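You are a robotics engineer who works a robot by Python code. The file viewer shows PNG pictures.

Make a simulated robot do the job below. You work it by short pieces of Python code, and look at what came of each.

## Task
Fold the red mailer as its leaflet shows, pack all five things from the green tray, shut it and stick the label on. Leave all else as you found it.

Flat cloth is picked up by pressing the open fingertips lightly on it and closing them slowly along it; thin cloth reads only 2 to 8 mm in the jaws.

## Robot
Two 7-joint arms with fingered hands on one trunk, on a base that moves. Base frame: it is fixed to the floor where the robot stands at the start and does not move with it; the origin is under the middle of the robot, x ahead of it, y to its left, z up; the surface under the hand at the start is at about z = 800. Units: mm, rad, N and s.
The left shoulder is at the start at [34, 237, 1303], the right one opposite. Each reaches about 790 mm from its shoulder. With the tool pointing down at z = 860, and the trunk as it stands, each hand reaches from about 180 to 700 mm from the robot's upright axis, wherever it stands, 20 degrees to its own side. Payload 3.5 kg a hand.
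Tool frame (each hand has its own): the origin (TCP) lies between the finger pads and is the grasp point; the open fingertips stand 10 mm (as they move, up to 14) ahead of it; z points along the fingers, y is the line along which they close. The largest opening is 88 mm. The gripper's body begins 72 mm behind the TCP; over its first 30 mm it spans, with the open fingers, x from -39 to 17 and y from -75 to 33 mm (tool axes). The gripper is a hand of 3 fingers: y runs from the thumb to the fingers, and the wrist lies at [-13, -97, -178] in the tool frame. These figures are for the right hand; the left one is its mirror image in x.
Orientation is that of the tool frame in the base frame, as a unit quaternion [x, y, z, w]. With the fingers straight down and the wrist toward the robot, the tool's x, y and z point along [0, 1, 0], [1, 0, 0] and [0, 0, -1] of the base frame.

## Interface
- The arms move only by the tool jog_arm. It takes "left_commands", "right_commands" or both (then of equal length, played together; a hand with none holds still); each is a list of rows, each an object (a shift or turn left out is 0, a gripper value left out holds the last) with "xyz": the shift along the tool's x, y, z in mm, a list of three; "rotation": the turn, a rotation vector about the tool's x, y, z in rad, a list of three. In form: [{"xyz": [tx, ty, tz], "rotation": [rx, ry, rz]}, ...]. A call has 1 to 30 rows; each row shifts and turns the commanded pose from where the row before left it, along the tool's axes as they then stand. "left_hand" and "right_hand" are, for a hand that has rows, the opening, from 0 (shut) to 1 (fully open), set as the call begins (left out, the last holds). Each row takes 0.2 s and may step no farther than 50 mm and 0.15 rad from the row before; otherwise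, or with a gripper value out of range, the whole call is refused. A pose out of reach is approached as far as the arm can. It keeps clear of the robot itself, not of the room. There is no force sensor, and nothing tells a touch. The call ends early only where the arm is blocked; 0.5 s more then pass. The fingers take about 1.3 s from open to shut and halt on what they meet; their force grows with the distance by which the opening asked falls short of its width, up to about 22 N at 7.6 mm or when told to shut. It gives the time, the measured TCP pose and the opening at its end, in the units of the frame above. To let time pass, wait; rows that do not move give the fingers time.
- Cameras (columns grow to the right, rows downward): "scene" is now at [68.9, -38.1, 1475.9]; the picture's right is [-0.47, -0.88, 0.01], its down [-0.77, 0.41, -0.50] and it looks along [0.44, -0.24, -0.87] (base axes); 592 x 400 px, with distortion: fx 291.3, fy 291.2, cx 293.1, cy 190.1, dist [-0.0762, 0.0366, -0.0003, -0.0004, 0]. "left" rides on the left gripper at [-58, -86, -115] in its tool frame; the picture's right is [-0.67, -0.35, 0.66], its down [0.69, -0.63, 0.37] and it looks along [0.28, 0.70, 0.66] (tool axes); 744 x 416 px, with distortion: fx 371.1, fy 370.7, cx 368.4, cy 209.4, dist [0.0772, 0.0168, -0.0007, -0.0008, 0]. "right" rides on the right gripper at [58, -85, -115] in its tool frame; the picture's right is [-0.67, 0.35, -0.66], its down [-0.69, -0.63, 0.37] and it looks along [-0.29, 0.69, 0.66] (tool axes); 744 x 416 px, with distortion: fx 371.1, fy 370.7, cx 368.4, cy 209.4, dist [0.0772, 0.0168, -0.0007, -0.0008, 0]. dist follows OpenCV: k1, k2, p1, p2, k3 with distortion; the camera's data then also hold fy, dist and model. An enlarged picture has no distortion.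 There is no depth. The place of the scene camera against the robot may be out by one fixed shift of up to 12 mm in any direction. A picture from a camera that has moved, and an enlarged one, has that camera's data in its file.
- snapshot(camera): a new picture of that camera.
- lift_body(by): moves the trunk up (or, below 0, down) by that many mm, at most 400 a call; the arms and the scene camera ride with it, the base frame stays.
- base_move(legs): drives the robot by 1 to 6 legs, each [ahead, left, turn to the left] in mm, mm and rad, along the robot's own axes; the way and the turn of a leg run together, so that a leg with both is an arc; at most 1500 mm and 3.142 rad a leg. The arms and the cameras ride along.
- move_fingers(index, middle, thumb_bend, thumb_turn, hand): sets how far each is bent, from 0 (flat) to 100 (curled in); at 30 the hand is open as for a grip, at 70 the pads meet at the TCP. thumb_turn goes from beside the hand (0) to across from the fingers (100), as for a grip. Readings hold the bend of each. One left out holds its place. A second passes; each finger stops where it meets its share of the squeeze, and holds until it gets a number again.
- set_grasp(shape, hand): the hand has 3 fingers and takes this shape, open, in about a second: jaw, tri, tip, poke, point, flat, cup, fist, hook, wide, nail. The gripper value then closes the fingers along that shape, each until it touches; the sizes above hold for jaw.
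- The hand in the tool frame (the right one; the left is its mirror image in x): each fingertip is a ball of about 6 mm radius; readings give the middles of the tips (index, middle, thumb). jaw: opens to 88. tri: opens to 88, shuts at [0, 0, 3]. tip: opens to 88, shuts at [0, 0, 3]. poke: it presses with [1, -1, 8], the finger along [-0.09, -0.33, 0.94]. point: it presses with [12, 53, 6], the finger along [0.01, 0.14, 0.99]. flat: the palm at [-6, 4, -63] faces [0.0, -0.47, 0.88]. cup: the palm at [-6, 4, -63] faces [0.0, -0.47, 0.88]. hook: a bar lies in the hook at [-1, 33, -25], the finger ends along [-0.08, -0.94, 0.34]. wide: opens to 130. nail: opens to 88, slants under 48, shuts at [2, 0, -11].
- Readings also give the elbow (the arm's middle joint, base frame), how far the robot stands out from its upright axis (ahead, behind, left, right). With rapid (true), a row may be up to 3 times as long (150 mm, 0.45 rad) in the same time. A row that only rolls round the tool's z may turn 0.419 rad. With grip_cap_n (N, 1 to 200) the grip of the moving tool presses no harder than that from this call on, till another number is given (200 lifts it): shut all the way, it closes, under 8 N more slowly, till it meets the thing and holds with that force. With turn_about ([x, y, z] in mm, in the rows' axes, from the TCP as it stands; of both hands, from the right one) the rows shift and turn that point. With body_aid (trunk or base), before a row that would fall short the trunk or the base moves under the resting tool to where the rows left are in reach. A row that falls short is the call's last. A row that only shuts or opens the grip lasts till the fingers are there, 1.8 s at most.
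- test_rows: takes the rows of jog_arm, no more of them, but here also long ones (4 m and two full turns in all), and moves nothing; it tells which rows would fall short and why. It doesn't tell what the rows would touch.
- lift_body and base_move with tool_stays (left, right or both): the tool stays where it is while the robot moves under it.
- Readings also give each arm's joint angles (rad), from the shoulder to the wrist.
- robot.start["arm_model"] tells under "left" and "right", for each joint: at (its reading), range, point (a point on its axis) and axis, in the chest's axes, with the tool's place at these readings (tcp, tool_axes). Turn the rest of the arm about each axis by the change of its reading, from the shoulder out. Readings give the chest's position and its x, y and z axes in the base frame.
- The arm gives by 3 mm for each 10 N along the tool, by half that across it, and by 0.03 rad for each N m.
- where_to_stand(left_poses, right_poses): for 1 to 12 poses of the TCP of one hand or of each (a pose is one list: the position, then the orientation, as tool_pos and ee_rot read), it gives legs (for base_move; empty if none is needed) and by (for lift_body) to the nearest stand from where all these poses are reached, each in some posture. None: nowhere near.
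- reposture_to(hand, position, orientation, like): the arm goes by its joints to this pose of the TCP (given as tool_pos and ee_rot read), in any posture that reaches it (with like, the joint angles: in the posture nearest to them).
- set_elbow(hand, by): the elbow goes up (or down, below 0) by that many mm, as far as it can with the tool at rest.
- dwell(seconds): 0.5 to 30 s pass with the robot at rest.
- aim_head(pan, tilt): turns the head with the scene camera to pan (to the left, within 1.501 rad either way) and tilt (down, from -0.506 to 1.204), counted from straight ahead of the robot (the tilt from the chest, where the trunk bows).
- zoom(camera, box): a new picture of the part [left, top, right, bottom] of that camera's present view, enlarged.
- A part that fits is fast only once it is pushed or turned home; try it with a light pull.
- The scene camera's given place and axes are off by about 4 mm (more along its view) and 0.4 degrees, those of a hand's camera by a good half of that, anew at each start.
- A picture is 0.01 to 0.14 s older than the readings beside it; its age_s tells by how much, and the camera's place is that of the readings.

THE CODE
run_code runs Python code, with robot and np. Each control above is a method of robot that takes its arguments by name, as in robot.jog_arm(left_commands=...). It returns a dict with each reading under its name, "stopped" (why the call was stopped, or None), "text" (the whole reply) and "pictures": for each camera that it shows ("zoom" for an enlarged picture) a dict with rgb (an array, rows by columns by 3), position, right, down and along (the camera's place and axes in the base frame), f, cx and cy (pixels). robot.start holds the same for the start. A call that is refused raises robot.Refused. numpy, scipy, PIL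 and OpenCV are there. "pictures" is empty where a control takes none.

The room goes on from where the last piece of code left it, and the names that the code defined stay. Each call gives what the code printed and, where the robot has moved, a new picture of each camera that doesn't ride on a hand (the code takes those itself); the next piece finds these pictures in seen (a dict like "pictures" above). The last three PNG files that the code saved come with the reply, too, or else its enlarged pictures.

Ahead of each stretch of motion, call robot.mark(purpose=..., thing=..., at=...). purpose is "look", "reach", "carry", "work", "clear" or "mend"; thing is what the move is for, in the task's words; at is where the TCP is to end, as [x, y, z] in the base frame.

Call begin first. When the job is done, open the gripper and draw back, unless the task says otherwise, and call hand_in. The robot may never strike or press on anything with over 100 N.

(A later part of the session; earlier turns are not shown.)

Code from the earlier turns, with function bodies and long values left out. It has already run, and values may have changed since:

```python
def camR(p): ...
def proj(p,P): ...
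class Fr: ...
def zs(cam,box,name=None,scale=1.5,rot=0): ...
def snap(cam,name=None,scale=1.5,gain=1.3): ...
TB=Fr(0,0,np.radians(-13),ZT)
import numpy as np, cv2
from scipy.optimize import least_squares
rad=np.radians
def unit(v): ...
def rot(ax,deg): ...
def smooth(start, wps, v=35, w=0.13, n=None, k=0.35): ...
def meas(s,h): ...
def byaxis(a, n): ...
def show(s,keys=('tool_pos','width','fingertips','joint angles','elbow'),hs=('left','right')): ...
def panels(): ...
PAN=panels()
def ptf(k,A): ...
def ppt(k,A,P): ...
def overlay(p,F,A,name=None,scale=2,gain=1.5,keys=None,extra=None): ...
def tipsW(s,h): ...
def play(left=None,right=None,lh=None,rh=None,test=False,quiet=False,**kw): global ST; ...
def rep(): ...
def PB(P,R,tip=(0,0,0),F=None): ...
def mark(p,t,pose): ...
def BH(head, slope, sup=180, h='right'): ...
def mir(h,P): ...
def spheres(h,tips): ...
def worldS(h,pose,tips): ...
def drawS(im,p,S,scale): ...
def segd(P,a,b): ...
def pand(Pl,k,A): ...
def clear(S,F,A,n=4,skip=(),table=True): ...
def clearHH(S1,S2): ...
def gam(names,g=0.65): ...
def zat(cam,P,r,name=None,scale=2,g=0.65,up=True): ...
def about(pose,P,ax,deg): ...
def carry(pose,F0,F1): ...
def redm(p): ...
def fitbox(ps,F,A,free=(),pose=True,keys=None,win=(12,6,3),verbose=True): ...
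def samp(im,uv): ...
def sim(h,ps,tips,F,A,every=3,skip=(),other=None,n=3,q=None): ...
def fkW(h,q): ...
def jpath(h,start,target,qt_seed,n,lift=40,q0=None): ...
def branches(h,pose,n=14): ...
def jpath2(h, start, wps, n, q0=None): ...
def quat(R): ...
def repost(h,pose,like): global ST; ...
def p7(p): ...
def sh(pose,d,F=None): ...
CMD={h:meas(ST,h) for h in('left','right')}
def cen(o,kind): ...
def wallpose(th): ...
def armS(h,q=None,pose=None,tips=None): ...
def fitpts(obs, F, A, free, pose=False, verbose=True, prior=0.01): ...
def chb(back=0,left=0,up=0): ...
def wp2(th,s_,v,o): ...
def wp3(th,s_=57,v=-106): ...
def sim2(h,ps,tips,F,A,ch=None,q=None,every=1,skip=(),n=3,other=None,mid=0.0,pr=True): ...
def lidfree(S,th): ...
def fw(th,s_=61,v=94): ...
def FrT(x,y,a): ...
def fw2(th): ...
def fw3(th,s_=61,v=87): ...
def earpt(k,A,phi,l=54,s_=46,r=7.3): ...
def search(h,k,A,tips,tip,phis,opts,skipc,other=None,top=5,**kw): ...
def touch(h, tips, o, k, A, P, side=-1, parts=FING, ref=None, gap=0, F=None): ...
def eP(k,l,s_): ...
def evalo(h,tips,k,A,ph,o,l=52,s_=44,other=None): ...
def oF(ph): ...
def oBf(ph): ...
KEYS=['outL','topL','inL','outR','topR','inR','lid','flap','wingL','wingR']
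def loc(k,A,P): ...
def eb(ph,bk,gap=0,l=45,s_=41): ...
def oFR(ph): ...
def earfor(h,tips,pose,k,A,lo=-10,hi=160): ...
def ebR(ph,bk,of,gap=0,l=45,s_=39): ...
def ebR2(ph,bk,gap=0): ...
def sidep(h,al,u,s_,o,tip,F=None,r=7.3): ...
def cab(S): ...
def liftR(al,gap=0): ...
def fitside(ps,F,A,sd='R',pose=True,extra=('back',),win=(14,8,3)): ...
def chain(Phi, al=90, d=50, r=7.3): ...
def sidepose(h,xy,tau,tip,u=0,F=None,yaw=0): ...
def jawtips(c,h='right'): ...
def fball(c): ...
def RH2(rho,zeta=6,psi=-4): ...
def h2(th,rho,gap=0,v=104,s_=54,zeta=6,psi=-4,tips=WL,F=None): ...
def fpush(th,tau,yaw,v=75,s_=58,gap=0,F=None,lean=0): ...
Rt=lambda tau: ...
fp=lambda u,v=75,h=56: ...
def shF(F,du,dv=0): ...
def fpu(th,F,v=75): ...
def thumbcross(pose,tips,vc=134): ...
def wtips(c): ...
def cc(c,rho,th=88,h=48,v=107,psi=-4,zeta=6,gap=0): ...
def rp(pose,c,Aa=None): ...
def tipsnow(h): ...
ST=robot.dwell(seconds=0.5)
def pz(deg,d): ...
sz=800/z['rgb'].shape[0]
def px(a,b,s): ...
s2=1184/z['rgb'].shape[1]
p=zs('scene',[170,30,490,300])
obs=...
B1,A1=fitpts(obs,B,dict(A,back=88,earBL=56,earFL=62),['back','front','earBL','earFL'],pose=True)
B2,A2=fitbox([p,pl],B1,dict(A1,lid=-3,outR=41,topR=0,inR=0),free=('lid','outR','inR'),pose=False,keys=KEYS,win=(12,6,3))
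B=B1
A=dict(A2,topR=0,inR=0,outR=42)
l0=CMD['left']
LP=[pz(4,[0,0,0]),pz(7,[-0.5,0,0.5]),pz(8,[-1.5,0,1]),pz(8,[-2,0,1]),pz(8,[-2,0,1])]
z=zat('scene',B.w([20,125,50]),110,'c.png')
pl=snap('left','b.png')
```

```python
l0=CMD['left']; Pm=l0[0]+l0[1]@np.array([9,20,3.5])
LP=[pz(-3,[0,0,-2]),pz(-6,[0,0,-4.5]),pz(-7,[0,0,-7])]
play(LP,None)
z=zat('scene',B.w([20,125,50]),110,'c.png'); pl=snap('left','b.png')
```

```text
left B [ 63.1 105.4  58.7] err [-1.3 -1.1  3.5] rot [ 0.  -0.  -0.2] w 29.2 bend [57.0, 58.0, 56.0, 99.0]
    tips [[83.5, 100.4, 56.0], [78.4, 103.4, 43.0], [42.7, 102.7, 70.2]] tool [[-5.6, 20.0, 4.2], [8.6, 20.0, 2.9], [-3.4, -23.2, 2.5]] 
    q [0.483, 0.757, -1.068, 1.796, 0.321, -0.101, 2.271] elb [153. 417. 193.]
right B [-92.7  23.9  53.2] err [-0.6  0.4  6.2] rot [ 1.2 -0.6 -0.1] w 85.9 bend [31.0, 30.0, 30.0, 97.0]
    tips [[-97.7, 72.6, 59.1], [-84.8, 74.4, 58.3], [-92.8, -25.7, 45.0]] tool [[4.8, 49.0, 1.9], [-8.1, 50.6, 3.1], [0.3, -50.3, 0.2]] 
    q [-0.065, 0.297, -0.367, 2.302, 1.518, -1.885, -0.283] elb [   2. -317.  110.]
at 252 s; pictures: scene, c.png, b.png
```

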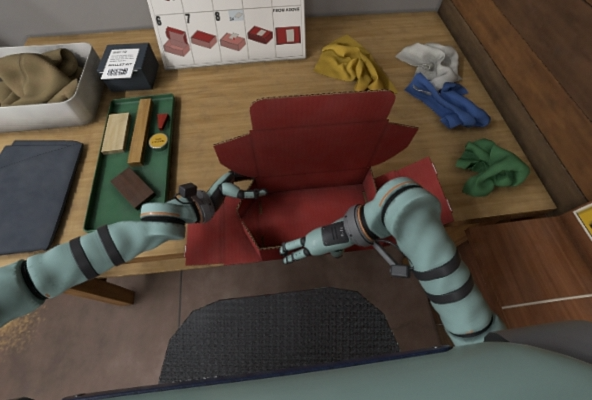

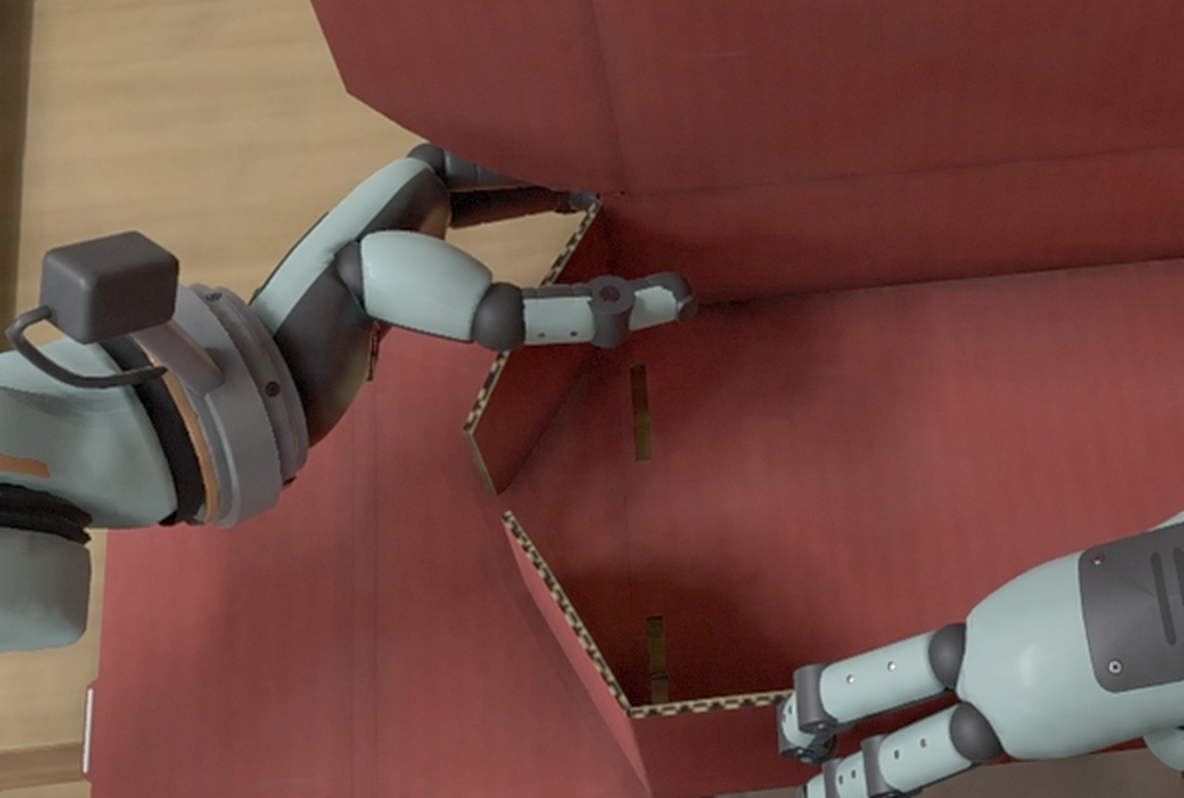

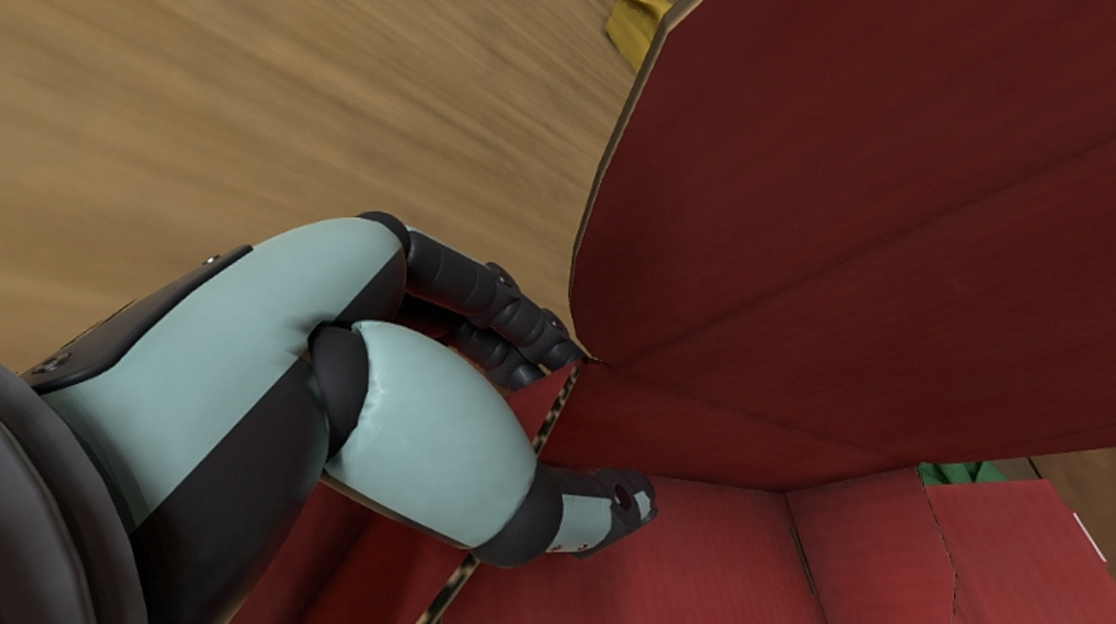

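```python
B=FrT(322,-96.9,-1.2); A=dict(A,back=92.3,earBL=55,lid=-1.5,front=69,outR=45,topR=4,inR=4,earBR=78,earFR=72); Ar=dict(A)
cR=68; JC=jawtips(cR); fbc=fball(cR); print(JC,fbc)
def rollpose(al,Phi,d,tau,c=cR,u=6,gap=0,h='right',F=None):
    p_=sidepose(h,chain(Phi,al,d,7.3+gap),tau,fball(c),u=u,F=F)
    return sh(p_,[1.5,0,-4.5]) if h=='right' else p_
def AS(al,Phi,sd='R',A0=None): return dict(A0 or A,**{'out'+sd:al,'top'+sd:Phi/2,'in'+sd:Phi/2})
r0=CMD['right']
ent=rollpose(43,6,58,38,gap=14)
print(B.l(ent[0]+ent[1]@fbc))
rw=[sh(r0,[-22,-6,0]),PB([-128,5,62],Rt(9),fbc),PB([-130,-130,72],Rt(18),fbc),PB([-108,-228,72],Rt(32),fbc),sh(ent,[-55,-4,0]),ent]
RP=smooth(r0,rw,v=38); print(len(RP))
q,SR=sim2('right',RP,JC,B,A,every=1)
seq=[(52,7,58,38),(62,8,57,38),(72,10,57,38),(82,12,56,38),(90,18,55,38),(90,32,54,38),(90,46,53,37),(90,60,52,34),(90,72,51,29),(90,84,51,24),(90,96,50,20),(90,108,49,18)]
RR=[rollpose(*s_) for s_ in seq]; As=[AS(s_[0],s_[1],A0=dict(A,earBR=90,earFR=90)) for s_ in seq]
sim2('right',[sh(p_,[-1.5,0,4.5]) for p_ in RR],JC,B,As,q=q,skip=('indexT','middleT'),n=4);
```

```text
[[5.2, 33.0, np.float64(4.945024704922036)], [-8.8, 34.0, np.float64(5.745024704922036)], [0, -34.0, np.float64(3.56564865385607)]] [ 0.    33.448  6.72 ]
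[   7.5   -235.807   81.456]
12
0 [-0.13  0.32 -0.36  2.34  1.51 -1.88 -0.31] e0/0 elb [ -21. -324.  115.] wr [ 220. -200.  211.] [('front:middle2', -7), ('front:thumb2', 2), ('front:middleT', 3)] 
1 [-0.2   0.41 -0.27  2.41  1.63 -1.88 -0.34] e0/0 elb [ -39. -351.  128.] wr [ 207. -236.  220.] [('front:middle2', 4), ('front:middleT', 10), ('front:thumb2', 14)] 
2 [-0.26  0.49 -0.13  2.4   1.78 -1.84 -0.44] e0/0 elb [ -57. -375.  144.] wr [ 203. -278.  221.] [('front:middle2', 8), ('front:middleT', 11), ('front:thumb2', 18)] 
3 [-0.32  0.55  0.    2.35  1.95 -1.82 -0.56] e0/0 elb [ -71. -394.  159.] wr [ 201. -322.  216.] [('front:middle2', 10), ('front:middleT', 11), ('front:thumb2', 20)] 
4 [-0.36  0.61  0.11  2.28  2.11 -1.83 -0.68] e0/0 elb [ -82. -411.  175.] wr [ 200. -366.  211.] [('front:middleT', 11), ('front:middle2', 11), ('earFR:middle2', 24)] 
5 [-0.39  0.66  0.2   2.16  2.28 -1.86 -0.8 ] e0/0 elb [ -86. -425.  188.] wr [ 201. -412.  203.] [('front:middleT', 13), ('earFR:middleT', 14), ('front:middle2', 15)] 
6 [-0.38  0.72  0.25  2.    2.46 -1.92 -0.91] e0/0 elb [ -80. -438.  198.] wr [ 206. -460.  188.] [('inR:palm', 13), ('outR:middleT', 31), ('inR:middleT', 33)] 
7 [-0.33  0.78  0.26  1.8   2.65 -2.   -1.  ] e0/0 elb [ -65. -453.  206.] wr [ 215. -507.  169.] [('inR:middle1', 19), ('inR:middle2', 20), ('inR:middleT', 25)] 
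8 [-0.22  0.83  0.2   1.59  2.81 -2.08 -1.04] e0/0 elb [ -31. -465.  209.] wr [ 241. -540.  154.] [('inR:middle2', 16), ('inR:index2', 23), ('inR:middleT', 25)] 
9 [-0.09  0.8   0.19  1.47  2.83 -2.15 -0.98] e5/1 elb [   6. -459.  197.] wr [ 276. -545.  149.] [('inR:middle2', 20), ('inR:index2', 20), ('inR:middleT', 26)] 
10 [ 0.05  0.81  0.12  1.35  2.83 -2.15 -0.98] e4/1 elb [  43. -459.  197.] wr [ 313. -544.  149.] [('inR:middle2', 19), ('inR:index2', 19), ('inR:middleT', 25)] 
11 [ 0.11  0.82  0.09  1.29  2.83 -2.15 -0.99] e4/1 elb [  60. -458.  199.] wr [ 330. -544.  149.] [('inR:middle2', 18), ('inR:index2', 18), ('inR:middleT', 24)] 
0 [ 0.08  0.82  0.11  1.44  2.83 -2.08 -0.91] e0/0 elb [  52. -460.  200.] wr [ 332. -522.  176.] [('inR:middle2', -2), ('inR:index2', -1), ('inR:index1', 23), ('inR:middle1', 24)] 
1 [ 0.06  0.81  0.12  1.55  2.78 -2.01 -0.88] e0/0 elb [  48. -457.  196.] wr [ 332. -500.  188.] [('inR:middle2', 0), ('inR:index2', 0), ('inR:index1', 24), ('inR:middle1', 26)] 
2 [ 0.06  0.78  0.11  1.64  2.72 -1.94 -0.84] e0/0 elb [  47. -451.  190.] wr [ 333. -476.  198.] [('inR:middle2', 2), ('inR:index2', 2), ('inR:index1', 28), ('inR:middle1', 29)] 
3 [ 0.06  0.74  0.1   1.71  2.65 -1.88 -0.81] e0/0 elb [  47. -442.  181.] wr [ 333. -451.  202.] [('inR:middle2', 3), ('inR:index2', 4), ('inR:index1', 30), ('inR:middle1', 32)] 
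4 [ 0.07  0.69  0.08  1.77  2.58 -1.83 -0.79] e0/0 elb [  48. -431.  172.] wr [ 334. -426.  201.] [('inR:middle2', 5), ('inR:index2', 6), ('wingR:palm', 27), ('inR:index1', 34)] 
5 [ 0.07  0.66  0.06  1.78  2.54 -1.81 -0.79] e0/0 elb [  48. -424.  166.] wr [ 334. -413.  196.] [('inR:middle2', 7), ('inR:index2', 7), ('topR:thumbT', 25), ('inR:thumbT', 25)] 
6 [ 0.07  0.64  0.04  1.79  2.48 -1.8  -0.79] e0/0 elb [  49. -417.  161.] wr [ 334. -400.  192.] [('inR:middle2', 8), ('inR:index2', 8), ('topR:thumbT', 13), ('outR:thumbT', 13)] 
7 [ 0.08  0.63  0.02  1.82  2.4  -1.78 -0.77] e0/0 elb [  51. -414.  159.] wr [ 335. -387.  193.] [('topR:thumbT', 5), ('outR:thumbT', 5), ('inR:thumbT', 8), ('inR:middle2', 8)] 
8 [ 0.09  0.63 -0.01  1.86  2.31 -1.76 -0.73] e0/0 elb [  53. -415.  160.] wr [ 335. -374.  201.] [('outR:thumbT', 2), ('topR:thumbT', 3), ('topR:thumb2', 8), ('outR:thumb2', 8)] 
9 [ 0.1   0.64 -0.04  1.9   2.21 -1.75 -0.68] e0/0 elb [  57. -416.  161.] wr [ 335. -360.  208.] [('outR:thumbT', 1), ('topR:thumb2', 4), ('outR:thumb2', 4), ('topR:thumbT', 5)] 
10 [ 0.11  0.65 -0.07  1.91  2.14 -1.74 -0.65] e0/0 elb [  60. -417.  162.] wr [ 335. -351.  210.] [('outR:thumbT', 1), ('outR:thumb2', 4), ('earBR:thumbT', 4), ('topR:thumb2', 5)] 
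11 [ 0.11  0.64 -0.08  1.91  2.1  -1.75 -0.65] e0/0 elb [  60. -415.  161.] wr [ 335. -348.  206.] [('outR:thumbT', 3), ('outR:thumb2', 6), ('earBR:thumbT', 6), ('inR:index2', 7)]
at 252 s; pictures: none, as the robot has not moved
```

```python
def rollpose(al,Phi,d,tau,c=cR,u=6,gap=0,h='right',F=None,yaw=0):
    p_=sidepose(h,chain(Phi,al,d,7.3+gap),tau,fball(c),u=u,F=F,yaw=yaw)
    return sh(p_,[1.5,0,-4.5]) if h=='right' else p_
ent=rollpose(43,6,52,33,gap=16,yaw=-14,u=0)
rw=[sh(r0,[-26,-6,0]),PB([-133,5,62],Rt(9),fbc),PB([-135,-130,70],Rt(18),fbc),PB([-108,-222,68],rot([0,0,1],-10)@Rt(29),fbc),sh(ent,[-55,-3,0]),ent]
RP=smooth(r0,rw,v=38); print(len(RP))
seq=[(50,7,55,34,-11,4),(60,8,56,35,-7,6),(71,10,57,36,-3,6),(82,12,56,37,0,6),(90,18,55,37,0,6),(90,32,54,37,0,6),(90,46,53,36,0,6),(90,60,52,33,0,6),(90,72,51,28,0,6),(90,84,51,23,0,6),(90,96,50,19,0,6),(90,108,49,17,0,6)]
RR=[rollpose(a,b,c,d,yaw=y,u=u_) for a,b,c,d,y,u_ in seq]; As=[AS(s_[0],s_[1],A0=dict(A,earBR=90,earFR=90)) for s_ in seq]
q,SR=sim2('right',RP[5:]+RR[:4],JC,B,[A]*len(RP[5:])+As[:4],every=1)
play(None,RP+RR[:8],test=True)
```

```text
12
0 [-0.41  0.65  0.19  2.2   2.22 -1.82 -0.8 ] e0/0 elb [ -93. -421.  189.] wr [ 193. -402.  204.] [('front:middleT', 14), ('front:middle2', 15), ('earFR:middleT', 15)] 
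1 [-0.43  0.68  0.27  2.07  2.37 -1.85 -0.9 ] e0/0 elb [ -97. -428.  196.] wr [ 190. -447.  192.] [('inR:palm', 19), ('outR:middleT', 36), ('front:middleT', 37)] 
2 [-0.42  0.69  0.33  1.92  2.5  -1.88 -0.98] e0/0 elb [ -95. -433.  200.] wr [ 186. -492.  176.] [('inR:middle2', 24), ('inR:middle1', 24), ('inR:middleT', 26)] 
3 [-0.36  0.72  0.35  1.76  2.59 -1.9  -1.01] e0/0 elb [ -77. -440.  198.] wr [ 196. -525.  164.] [('inR:middle2', 14), ('inR:middle1', 20), ('inR:index2', 24)] 
4 [-0.26  0.73  0.33  1.66  2.61 -1.89 -1.  ] e0/0 elb [ -47. -444.  191.] wr [ 223. -536.  160.] [('inR:index2', 15), ('inR:middle2', 19), ('inR:index1', 22)] 
5 [-0.14  0.74  0.28  1.57  2.59 -1.88 -0.99] e0/0 elb [ -12. -447.  186.] wr [ 259. -537.  159.] [('inR:index2', 14), ('inR:middle2', 19), ('inR:index1', 20)] 
6 [-0.09  0.74  0.26  1.53  2.58 -1.88 -0.98] e0/0 elb [   4. -447.  185.] wr [ 276. -536.  159.] [('inR:index2', 14), ('inR:middle2', 18), ('inR:index1', 21)] 
7 [-0.06  0.76  0.23  1.61  2.61 -1.86 -0.92] e0/0 elb [  11. -451.  188.] wr [ 291. -517.  181.] [('inR:index2', -3), ('inR:middle2', -1), ('inR:indexT', 3)] 
8 [-0.02  0.78  0.19  1.64  2.64 -1.88 -0.88] e0/0 elb [  24. -453.  190.] wr [ 308. -500.  192.] [('inR:index2', 0), ('inR:middle2', 1), ('inR:indexT', 2)] 
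9 [ 0.03  0.78  0.13  1.68  2.65 -1.88 -0.85] e0/0 elb [  37. -452.  189.] wr [ 323. -476.  201.] [('inR:middleT', 1), ('inR:indexT', 1), ('inR:middle2', 2)] 
10 [ 0.06  0.75  0.08  1.71  2.64 -1.87 -0.83] e0/0 elb [  48. -444.  183.] wr [ 335. -449.  202.] [('inR:middleT', -1), ('inR:indexT', 0), ('inR:middle2', 3)] 
every row is in reach
right fingertips at the last pose, as now bent (base frame): [[277.0, -234.0, 925.0], [290.0, -237.0, 925.0], [261.0, -316.0, 870.0]]
at 252 s; pictures: scene
```

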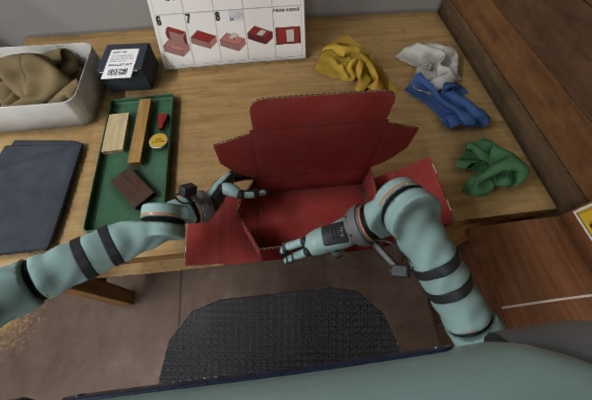

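```python
mark('work','right side wall of the red mailer',RR[5])
play(None,RP+RR[:6],rh=(cR-13)/87)
A=As[5]
p=zs('scene',[170,30,490,300]); pl=snap('left'); pr_=snap('right')
overlay(p,B,A,'a.png',scale=2); overlay(pl,B,A,'b.png',scale=1.5,keys=['outR','topR','inR','earBR','earFR']); overlay(pr_,B,A,'c.png',scale=1.5,keys=['outR','topR','inR','front'])
```

```text
left B [ 63.6 105.6  59.2] err [-0.9 -1.1  4. ] rot [ 0.2  0.2 -0.1] w 27.7 bend [57.0, 57.0, 57.0, 100.0]
    tips [[84.0, 100.6, 56.4], [78.8, 103.7, 43.5], [44.8, 103.6, 66.8]] tool [[-5.6, 20.0, 4.2], [8.6, 20.0, 2.9], [-0.3, -20.3, 2.1]] 
    q [0.483, 0.761, -1.066, 1.803, 0.325, -0.108, 2.274] elb [153. 417. 192.]
right B [   3.9 -131.3  116.8] err [-3.6 -1.5  5.1] rot [ 1.2 -0.5 -0.2] w 55.1 bend [46.0, 45.0, 45.0, 99.0]
    tips [[-0.8, -104.1, 133.4], [13.1, -103.7, 134.9], [3.9, -156.5, 92.5]] tool [[4.6, 31.7, 3.7], [-9.3, 32.9, 2.9], [0.1, -34.8, 3.5]] 
    q [0.056, 0.661, 0.073, 1.806, 2.531, -1.805, -0.789] elb [  47. -427.  164.]
at 256 s; pictures: scene, a.png, b.png, c.png
```

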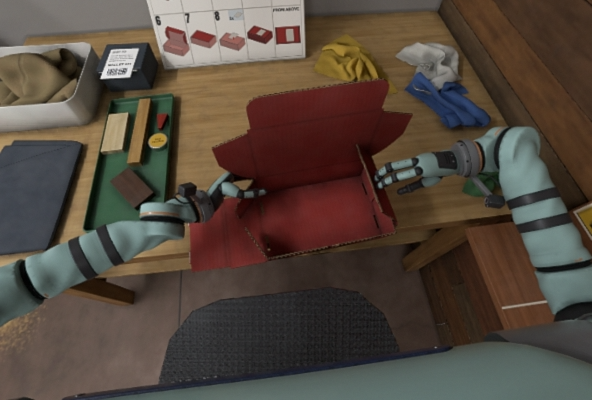

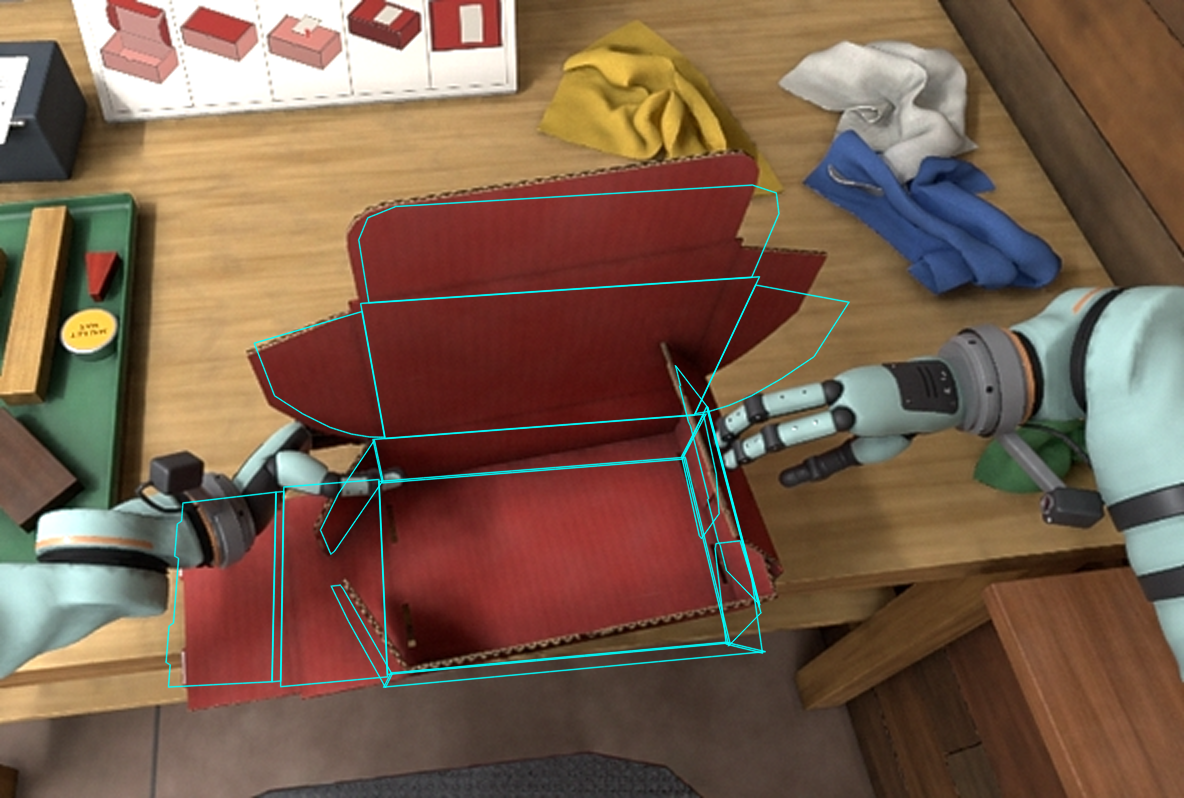

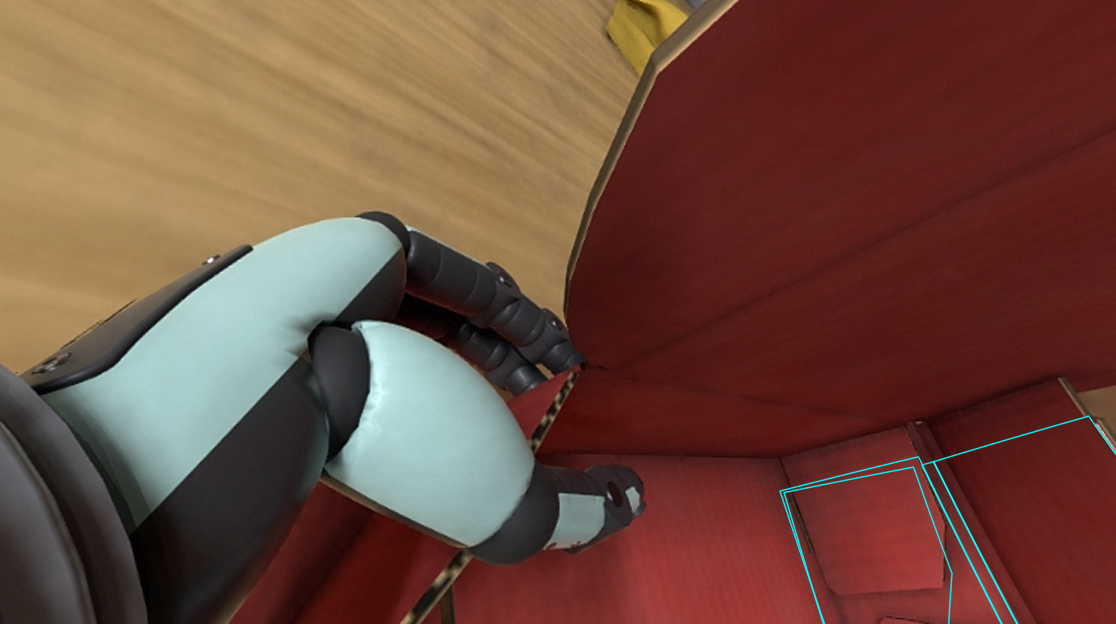

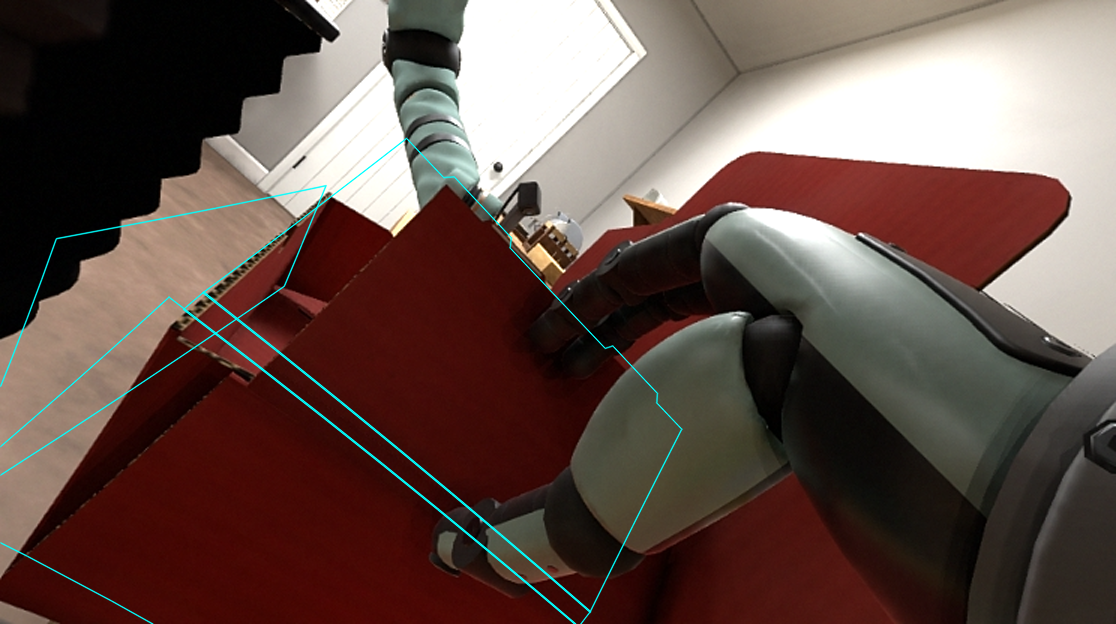

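```python
P0=B.w([60,125,0]); 
def rotF(F,P,deg):
    o=P+rot([0,0,1],deg)@(F.o-P); return Fr(o[0],o[1],F.a+rad(deg),F.o[2])
Bg=rotF(B,P0,5)
B1,A1=fitbox([p,pl],Bg,dict(A,front=72),free=('back','lid'),pose=True,keys=['outL','topL','inL','lid','flap','wingL','wingR'],win=(16,8,3))
z=zat('scene',B1.w([0,-115,60]),120,'c.png')
overlay(p,B1,A1,'a.png',scale=2); overlay(pr_,B1,A1,'b.png',scale=1.5,keys=['outR','topR','inR','front','earFR'])
```

```text
fit n 177 med 0.66 TB [ 336.1 -102.6] ang 5.95 {'back': np.float64(92.2), 'lid': np.float64(-0.8)}
at 256 s; pictures: c.png, a.png, b.png
```

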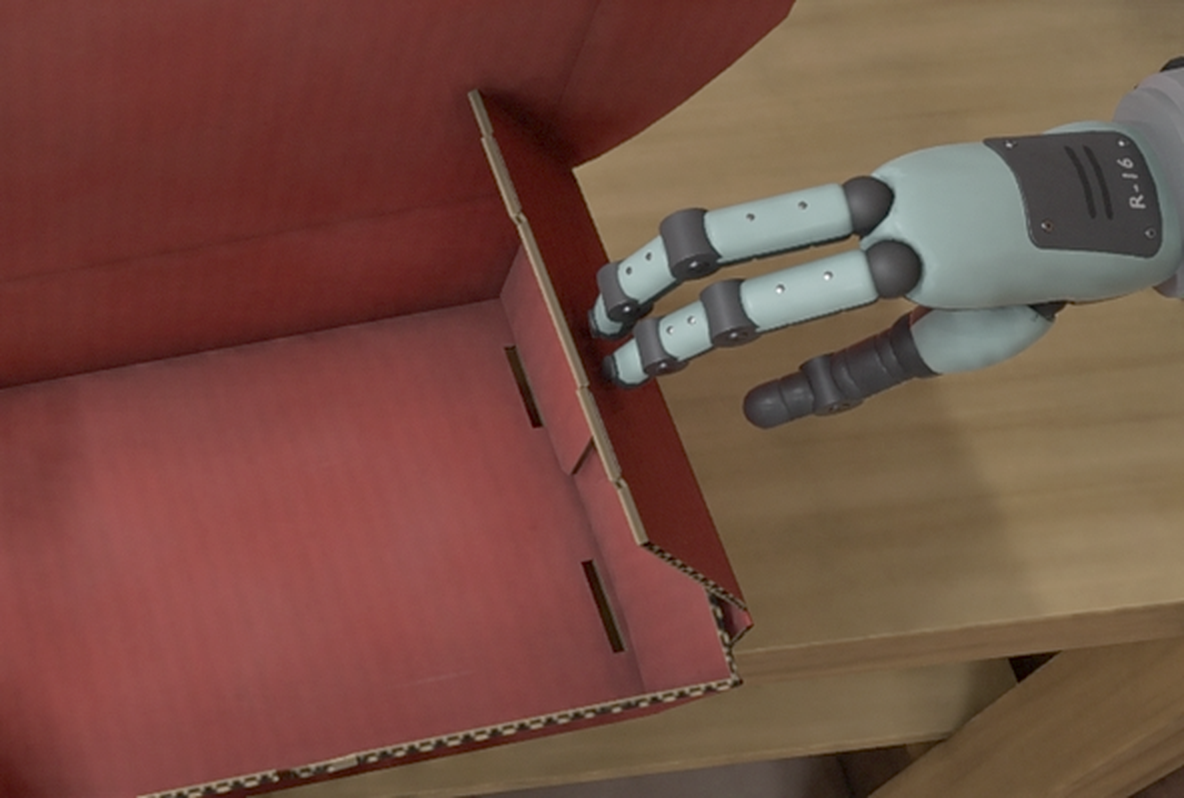

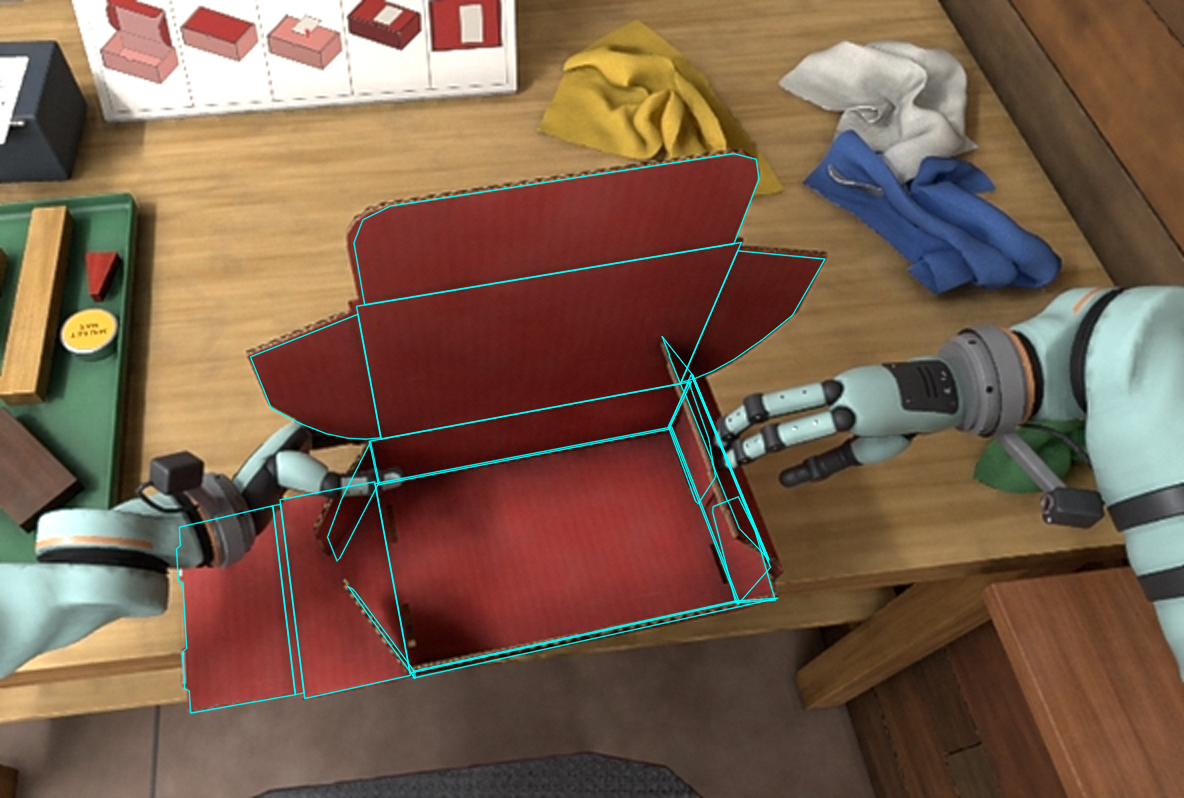

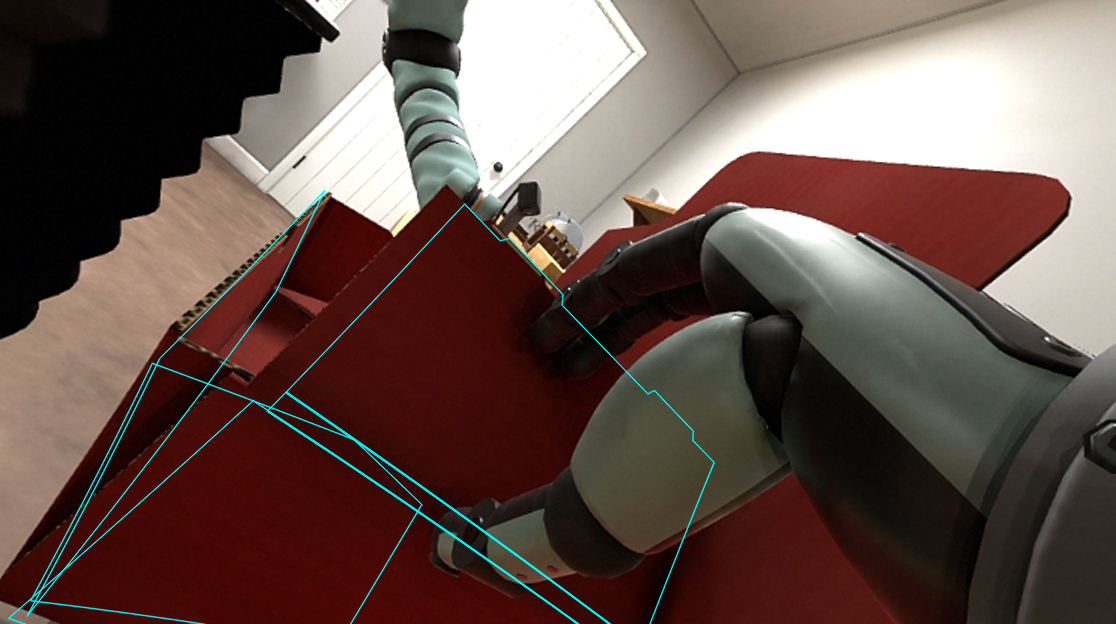

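```python
class F6:
    def __init__(s,F,rx=0,ry=0,dh=0):
        s.a=F.a; s.R=F.R@rot([1,0,0],rx)@rot([0,1,0],ry); s.o=F.o+np.array([0,0,dh])
    def w(s,P): return np.asarray(P,float)@s.R.T+s.o
    def l(s,P): return (np.asarray(P,float)-s.o)@s.R
def resid(obs,F2,A2):
    r=[]
    for p,k,P,a,b in obs:
        P=np.array(P,float)
        if P.ndim==1:
            W=F2.w(ppt(k,A2,[list(P[:2])+[P[2] if len(P)>2 else 0]])); d=(W[0]-p['position'])@camR(p)[2]; r+=list((proj(p,W)[0]-[a,b])*d/p['f'])
        else:
            Q=np.c_[P,np.zeros(2)] if P.shape[1]==2 else P
            W=F2.w(ppt(k,A2,np.linspace(Q[0],Q[1],60))); dd=(W-p['position'])@camR(p)[2]; uv=proj(p,W); e=np.linalg.norm(uv-[a,b],axis=1); e[dd<10]=1e9; i=int(np.clip(e.argmin(),0,58))
            t=unit(uv[i+1]-uv[i]); r.append((t[0]*(b-uv[i][1])-t[1]*(a-uv[i][0]))*dd[i]/p['f'])
    return np.array(r)
def fit6(obs,F,A,free,tilt=True,pt=0.15):
    def un(x):
        A2=dict(A)
        for k,v in zip(free,x[6:]):
            if k[:3]=='Phi': A2['top'+k[3]]=A2['in'+k[3]]=v/2
            else: A2[k]=v
        F0=Fr(x[0],x[1],x[2]/200,F.o[2]); return F6(F0,x[3],x[4],x[5]),A2,F0
    x0=np.r_[F.o[0],F.o[1],F.a*200,0,0,0,[(A.get('top'+k[3],0)+A.get('in'+k[3],0)) if k[:3]=='Phi' else A.get(k,0) for k in free]]
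    w=np.r_[[0.01]*3,[pt if tilt else 100]*3,[0.01]*len(free)]
    r=least_squares(lambda x:np.r_[resid(obs,*un(x)[:2]),(x-x0)*w],x0); F2,A2,F0=un(r.x)
    print('res',resid(obs,F2,A2).round(1)); print('TB',TB.l(F0.o).round(1)[:2],'ang',round(np.degrees(F0.a-TB.a),2),'rx,ry,dh',r.x[3:6].round(1),{k:round(float(v),1) for k,v in zip(free,r.x[6:])})
    print('corner heights FL,BL,BR,FR',[round(float(F2.w([a,b,0])[2]-F.o[2]),1) for a,b in((-77,123),(77,123),(77,-123),(-77,-123))])
    return F2,A2,F0
for k in('outR','topR','inR'): print(k,PAN[k][:,:2].round(1).tolist())
vi=PAN['inR'][:,1].min()+3.5; ui=PAN['inR'][:,0].max()
obs=[(z,'inR',[ui,vi],*px(474,93,2)),(z,'inR',[-ui,vi],*px(644,543,2)),(z,'front',[-76.7-71,-120.6],*px(737,683,2)),(z,'base',[76.7,-120.6],*px(500,298,2)),
 (z,'base',[55,-116.4],*px(510,347,2)),(z,'base',[25,-116.4],*px(538,427,2)),(z,'base',[-25,-116.4],*px(586,561,2)),(z,'base',[-55,-116.4],*px(620,651,2)),(z,'outR',[-76.7,-197.5],*px(750,622,2)),
 (pr_,'inR',[-ui,vi],*px(447,186,1.5)),(pr_,'front',[-76.7-73,-120.6],*px(178,326,1.5)),(pr_,'front',[-76.7-73,120.6],*px(329,195,1.5)),
 (pl,'base',[76.7,-120.6],*px(781,459,1.5)),(pl,'inR',[ui,vi],*px(1064,379,1.5)),(pl,'back',[76.7+73,112],*px(604,369,1.5)),
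 (p,'inL',[-ui,-vi],*px(191,710,2))]
Bt,At,B0=fit6(obs,B1,dict(A1),['back','front','outR','PhiR'])
overlay(z,Bt,At,'a.png',scale=2); overlay(pr_,Bt,At,'b.png',scale=1.5,keys=['outR','topR','inR','front','earFR'])
```

```text
outR [[-78.4, -123.1], [-78.4, -197.5], [78.4, -197.5], [78.4, -123.1]]
topR [[-74.4, -197.5], [-74.4, -203.5], [74.4, -203.5], [74.4, -197.5]]
inR [[-74.4, -203.5], [-71.4, -275.0], [-55.8, -275.0], [-53.8, -278.0], [-27.1, -278.0], [-25.1, -275.0], [25.1, -275.0], [27.1, -278.0], [53.8, -278.0], [55.8, -275.0], [71.4, -275.0], [74.4, -203.5]]
res [ 0.8 -2.8  1.3  4.8 -0.2  1.5  2.1 -1.2  1.   1.2  0.5  0.3  0.1  0.9 -1.3 -0.3  0.2  0.6 -2.3 -3.7 -0.  -0.8  2.1 -0.3 -1.8 -3.2 -2.3 -5.9 -0.5  0.1  0.7
  1.6]
TB [ 332.2 -104.4] ang 4.16 rx,ry,dh [-1.6 -0.4  3.4] {'back': 93.8, 'front': 77.2, 'outR': 85.5, 'PhiR': 42.8}
corner heights FL,BL,BR,FR [-0.5, 0.5, 7.2, 6.2]
at 256 s; pictures: a.png, b.png
```

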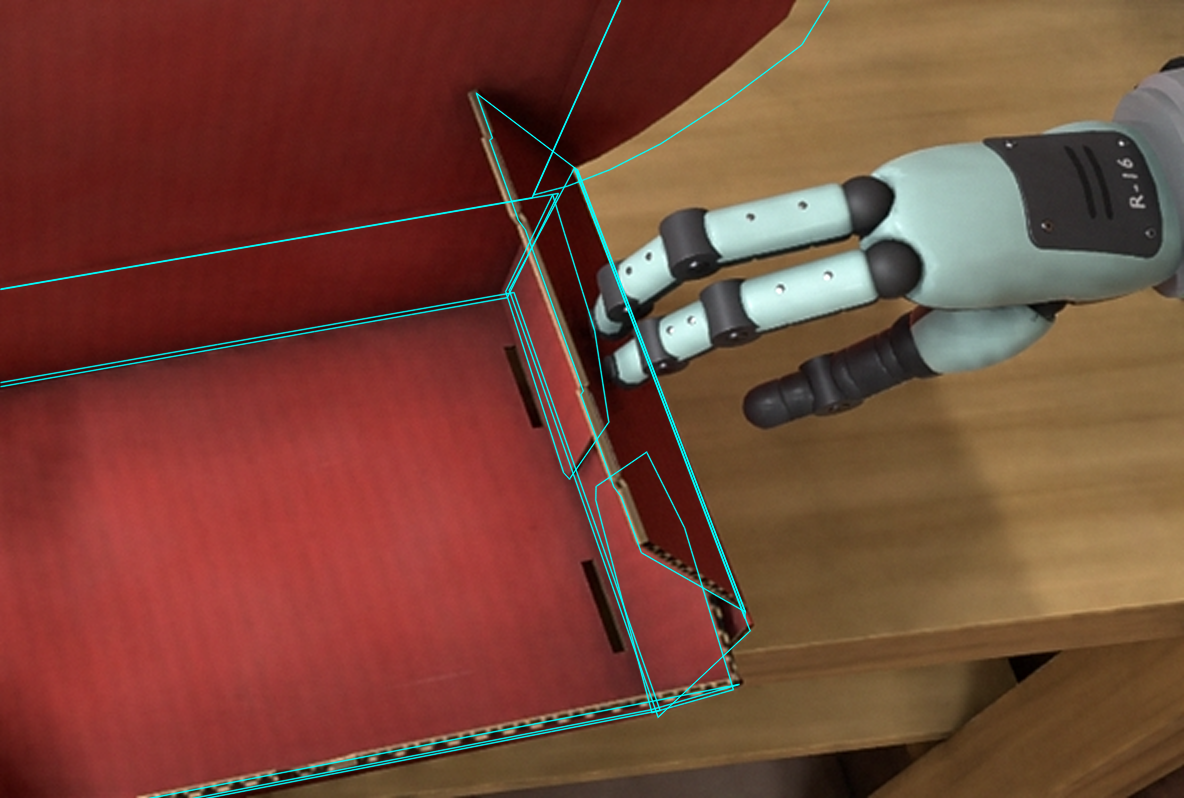

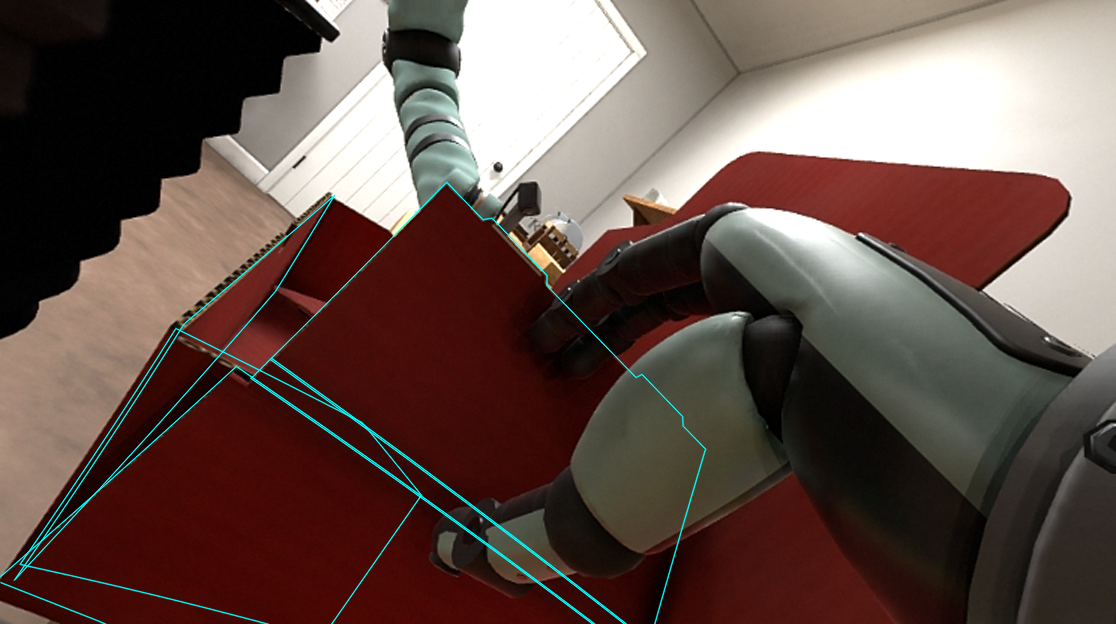

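```python
B=FrT(333.5,-103.6,4.6); A=dict(At,back=92.3,front=76,lid=-1,outR=88)
r0=CMD['right']; m=meas(ST,'right'); print('ball meas',B.l(m[0]+m[1]@fbc).round(1),'cmd',B.l(r0[0]+r0[1]@fbc).round(1))
uR=-10
def rollpose(al,Phi,d,tau,c=cR,u=None,gap=0,h='right',F=None,yaw=0):
    p_=sidepose(h,chain(Phi,al,d,7.3+gap),tau,fball(c),u=uR if u is None else u,F=F,yaw=yaw)
    return sh(p_,[2.5,0.5,-5]) if h=='right' else p_
seq=[(89,46,53,36,-4),(90,58,52,33,-2),(90,70,51,29,0),(90,81,51,24,0),(90,92,50,20,0),(90,102,49,18,0)]
RR=[rollpose(a,b,c,d,yaw=y) for a,b,c,d,y in seq]
for p_ in RR: print(B.l(p_[0]+p_[1]@fbc).round(1))
l0=CMD['left']
LP=[l0,l0,sh(l0,[1,0,1.5]),sh(l0,[2.5,0,3.5]),sh(l0,[3,0,4.5]),sh(l0,[3,0,4.5])]
mark('work','right inner wall of the red mailer',RR[-1])
play(LP,RR)
A=AS(90,102,A0=dict(A,back=90.5))
z=zat('scene',B.w([0,-115,60]),120); pl=snap('left'); pr_=snap('right')
overlay(z,B,A,'a.png',scale=2,keys=['base','outR','inR','back']); overlay(pl,B,A,'b.png',scale=1.5,keys=['inR']); overlay(pr_,B,A,'c.png',scale=1.5,keys=['outR','topR','inR','front'])
```

```text
ball meas [-17.3 -93.1 132.2] cmd [-13.5 -91.7 126.4]
[ -7.5 -89.3 118.7]
[ -7.5 -79.5 109.5]
[ -7.5 -73.7  99.7]
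[ -7.5 -69.5  90.3]
[ -7.5 -68.1  80.2]
[ -7.5 -68.5  71.2]
left B [ 65.3 108.   61.1] err [-1.7  0.8  1.4] rot [ 0.2  0.2 -0.1] w 26.4 bend [57.0, 59.0, 58.0, 100.0]
    tips [[85.1, 100.9, 58.3], [78.5, 105.4, 45.2], [46.3, 108.5, 67.6]] tool [[-5.6, 20.0, 4.2], [9.5, 18.4, 2.3], [0.9, -20.0, 1.6]] 
    q [0.49, 0.763, -1.066, 1.803, 0.33, -0.108, 2.274] elb [155. 417. 194.]
right B [  -9.3 -102.9   73.9] err [-1.8 -0.5  6.6] rot [ 1.7 -0.6 -0.3] w 55.7 bend [45.0, 45.0, 45.0, 99.0]
    tips [[-14.0, -69.6, 82.4], [0.1, -71.0, 82.3], [-9.4, -134.5, 58.9]] tool [[4.8, 34.2, 3.1], [-9.3, 32.9, 2.9], [0.1, -34.8, 3.5]] 
    q [0.168, 0.665, -0.093, 1.848, 2.22, -1.834, -0.684] elb [  80. -420.  165.]
at 258 s; pictures: scene, a.png, b.png, c.png
```

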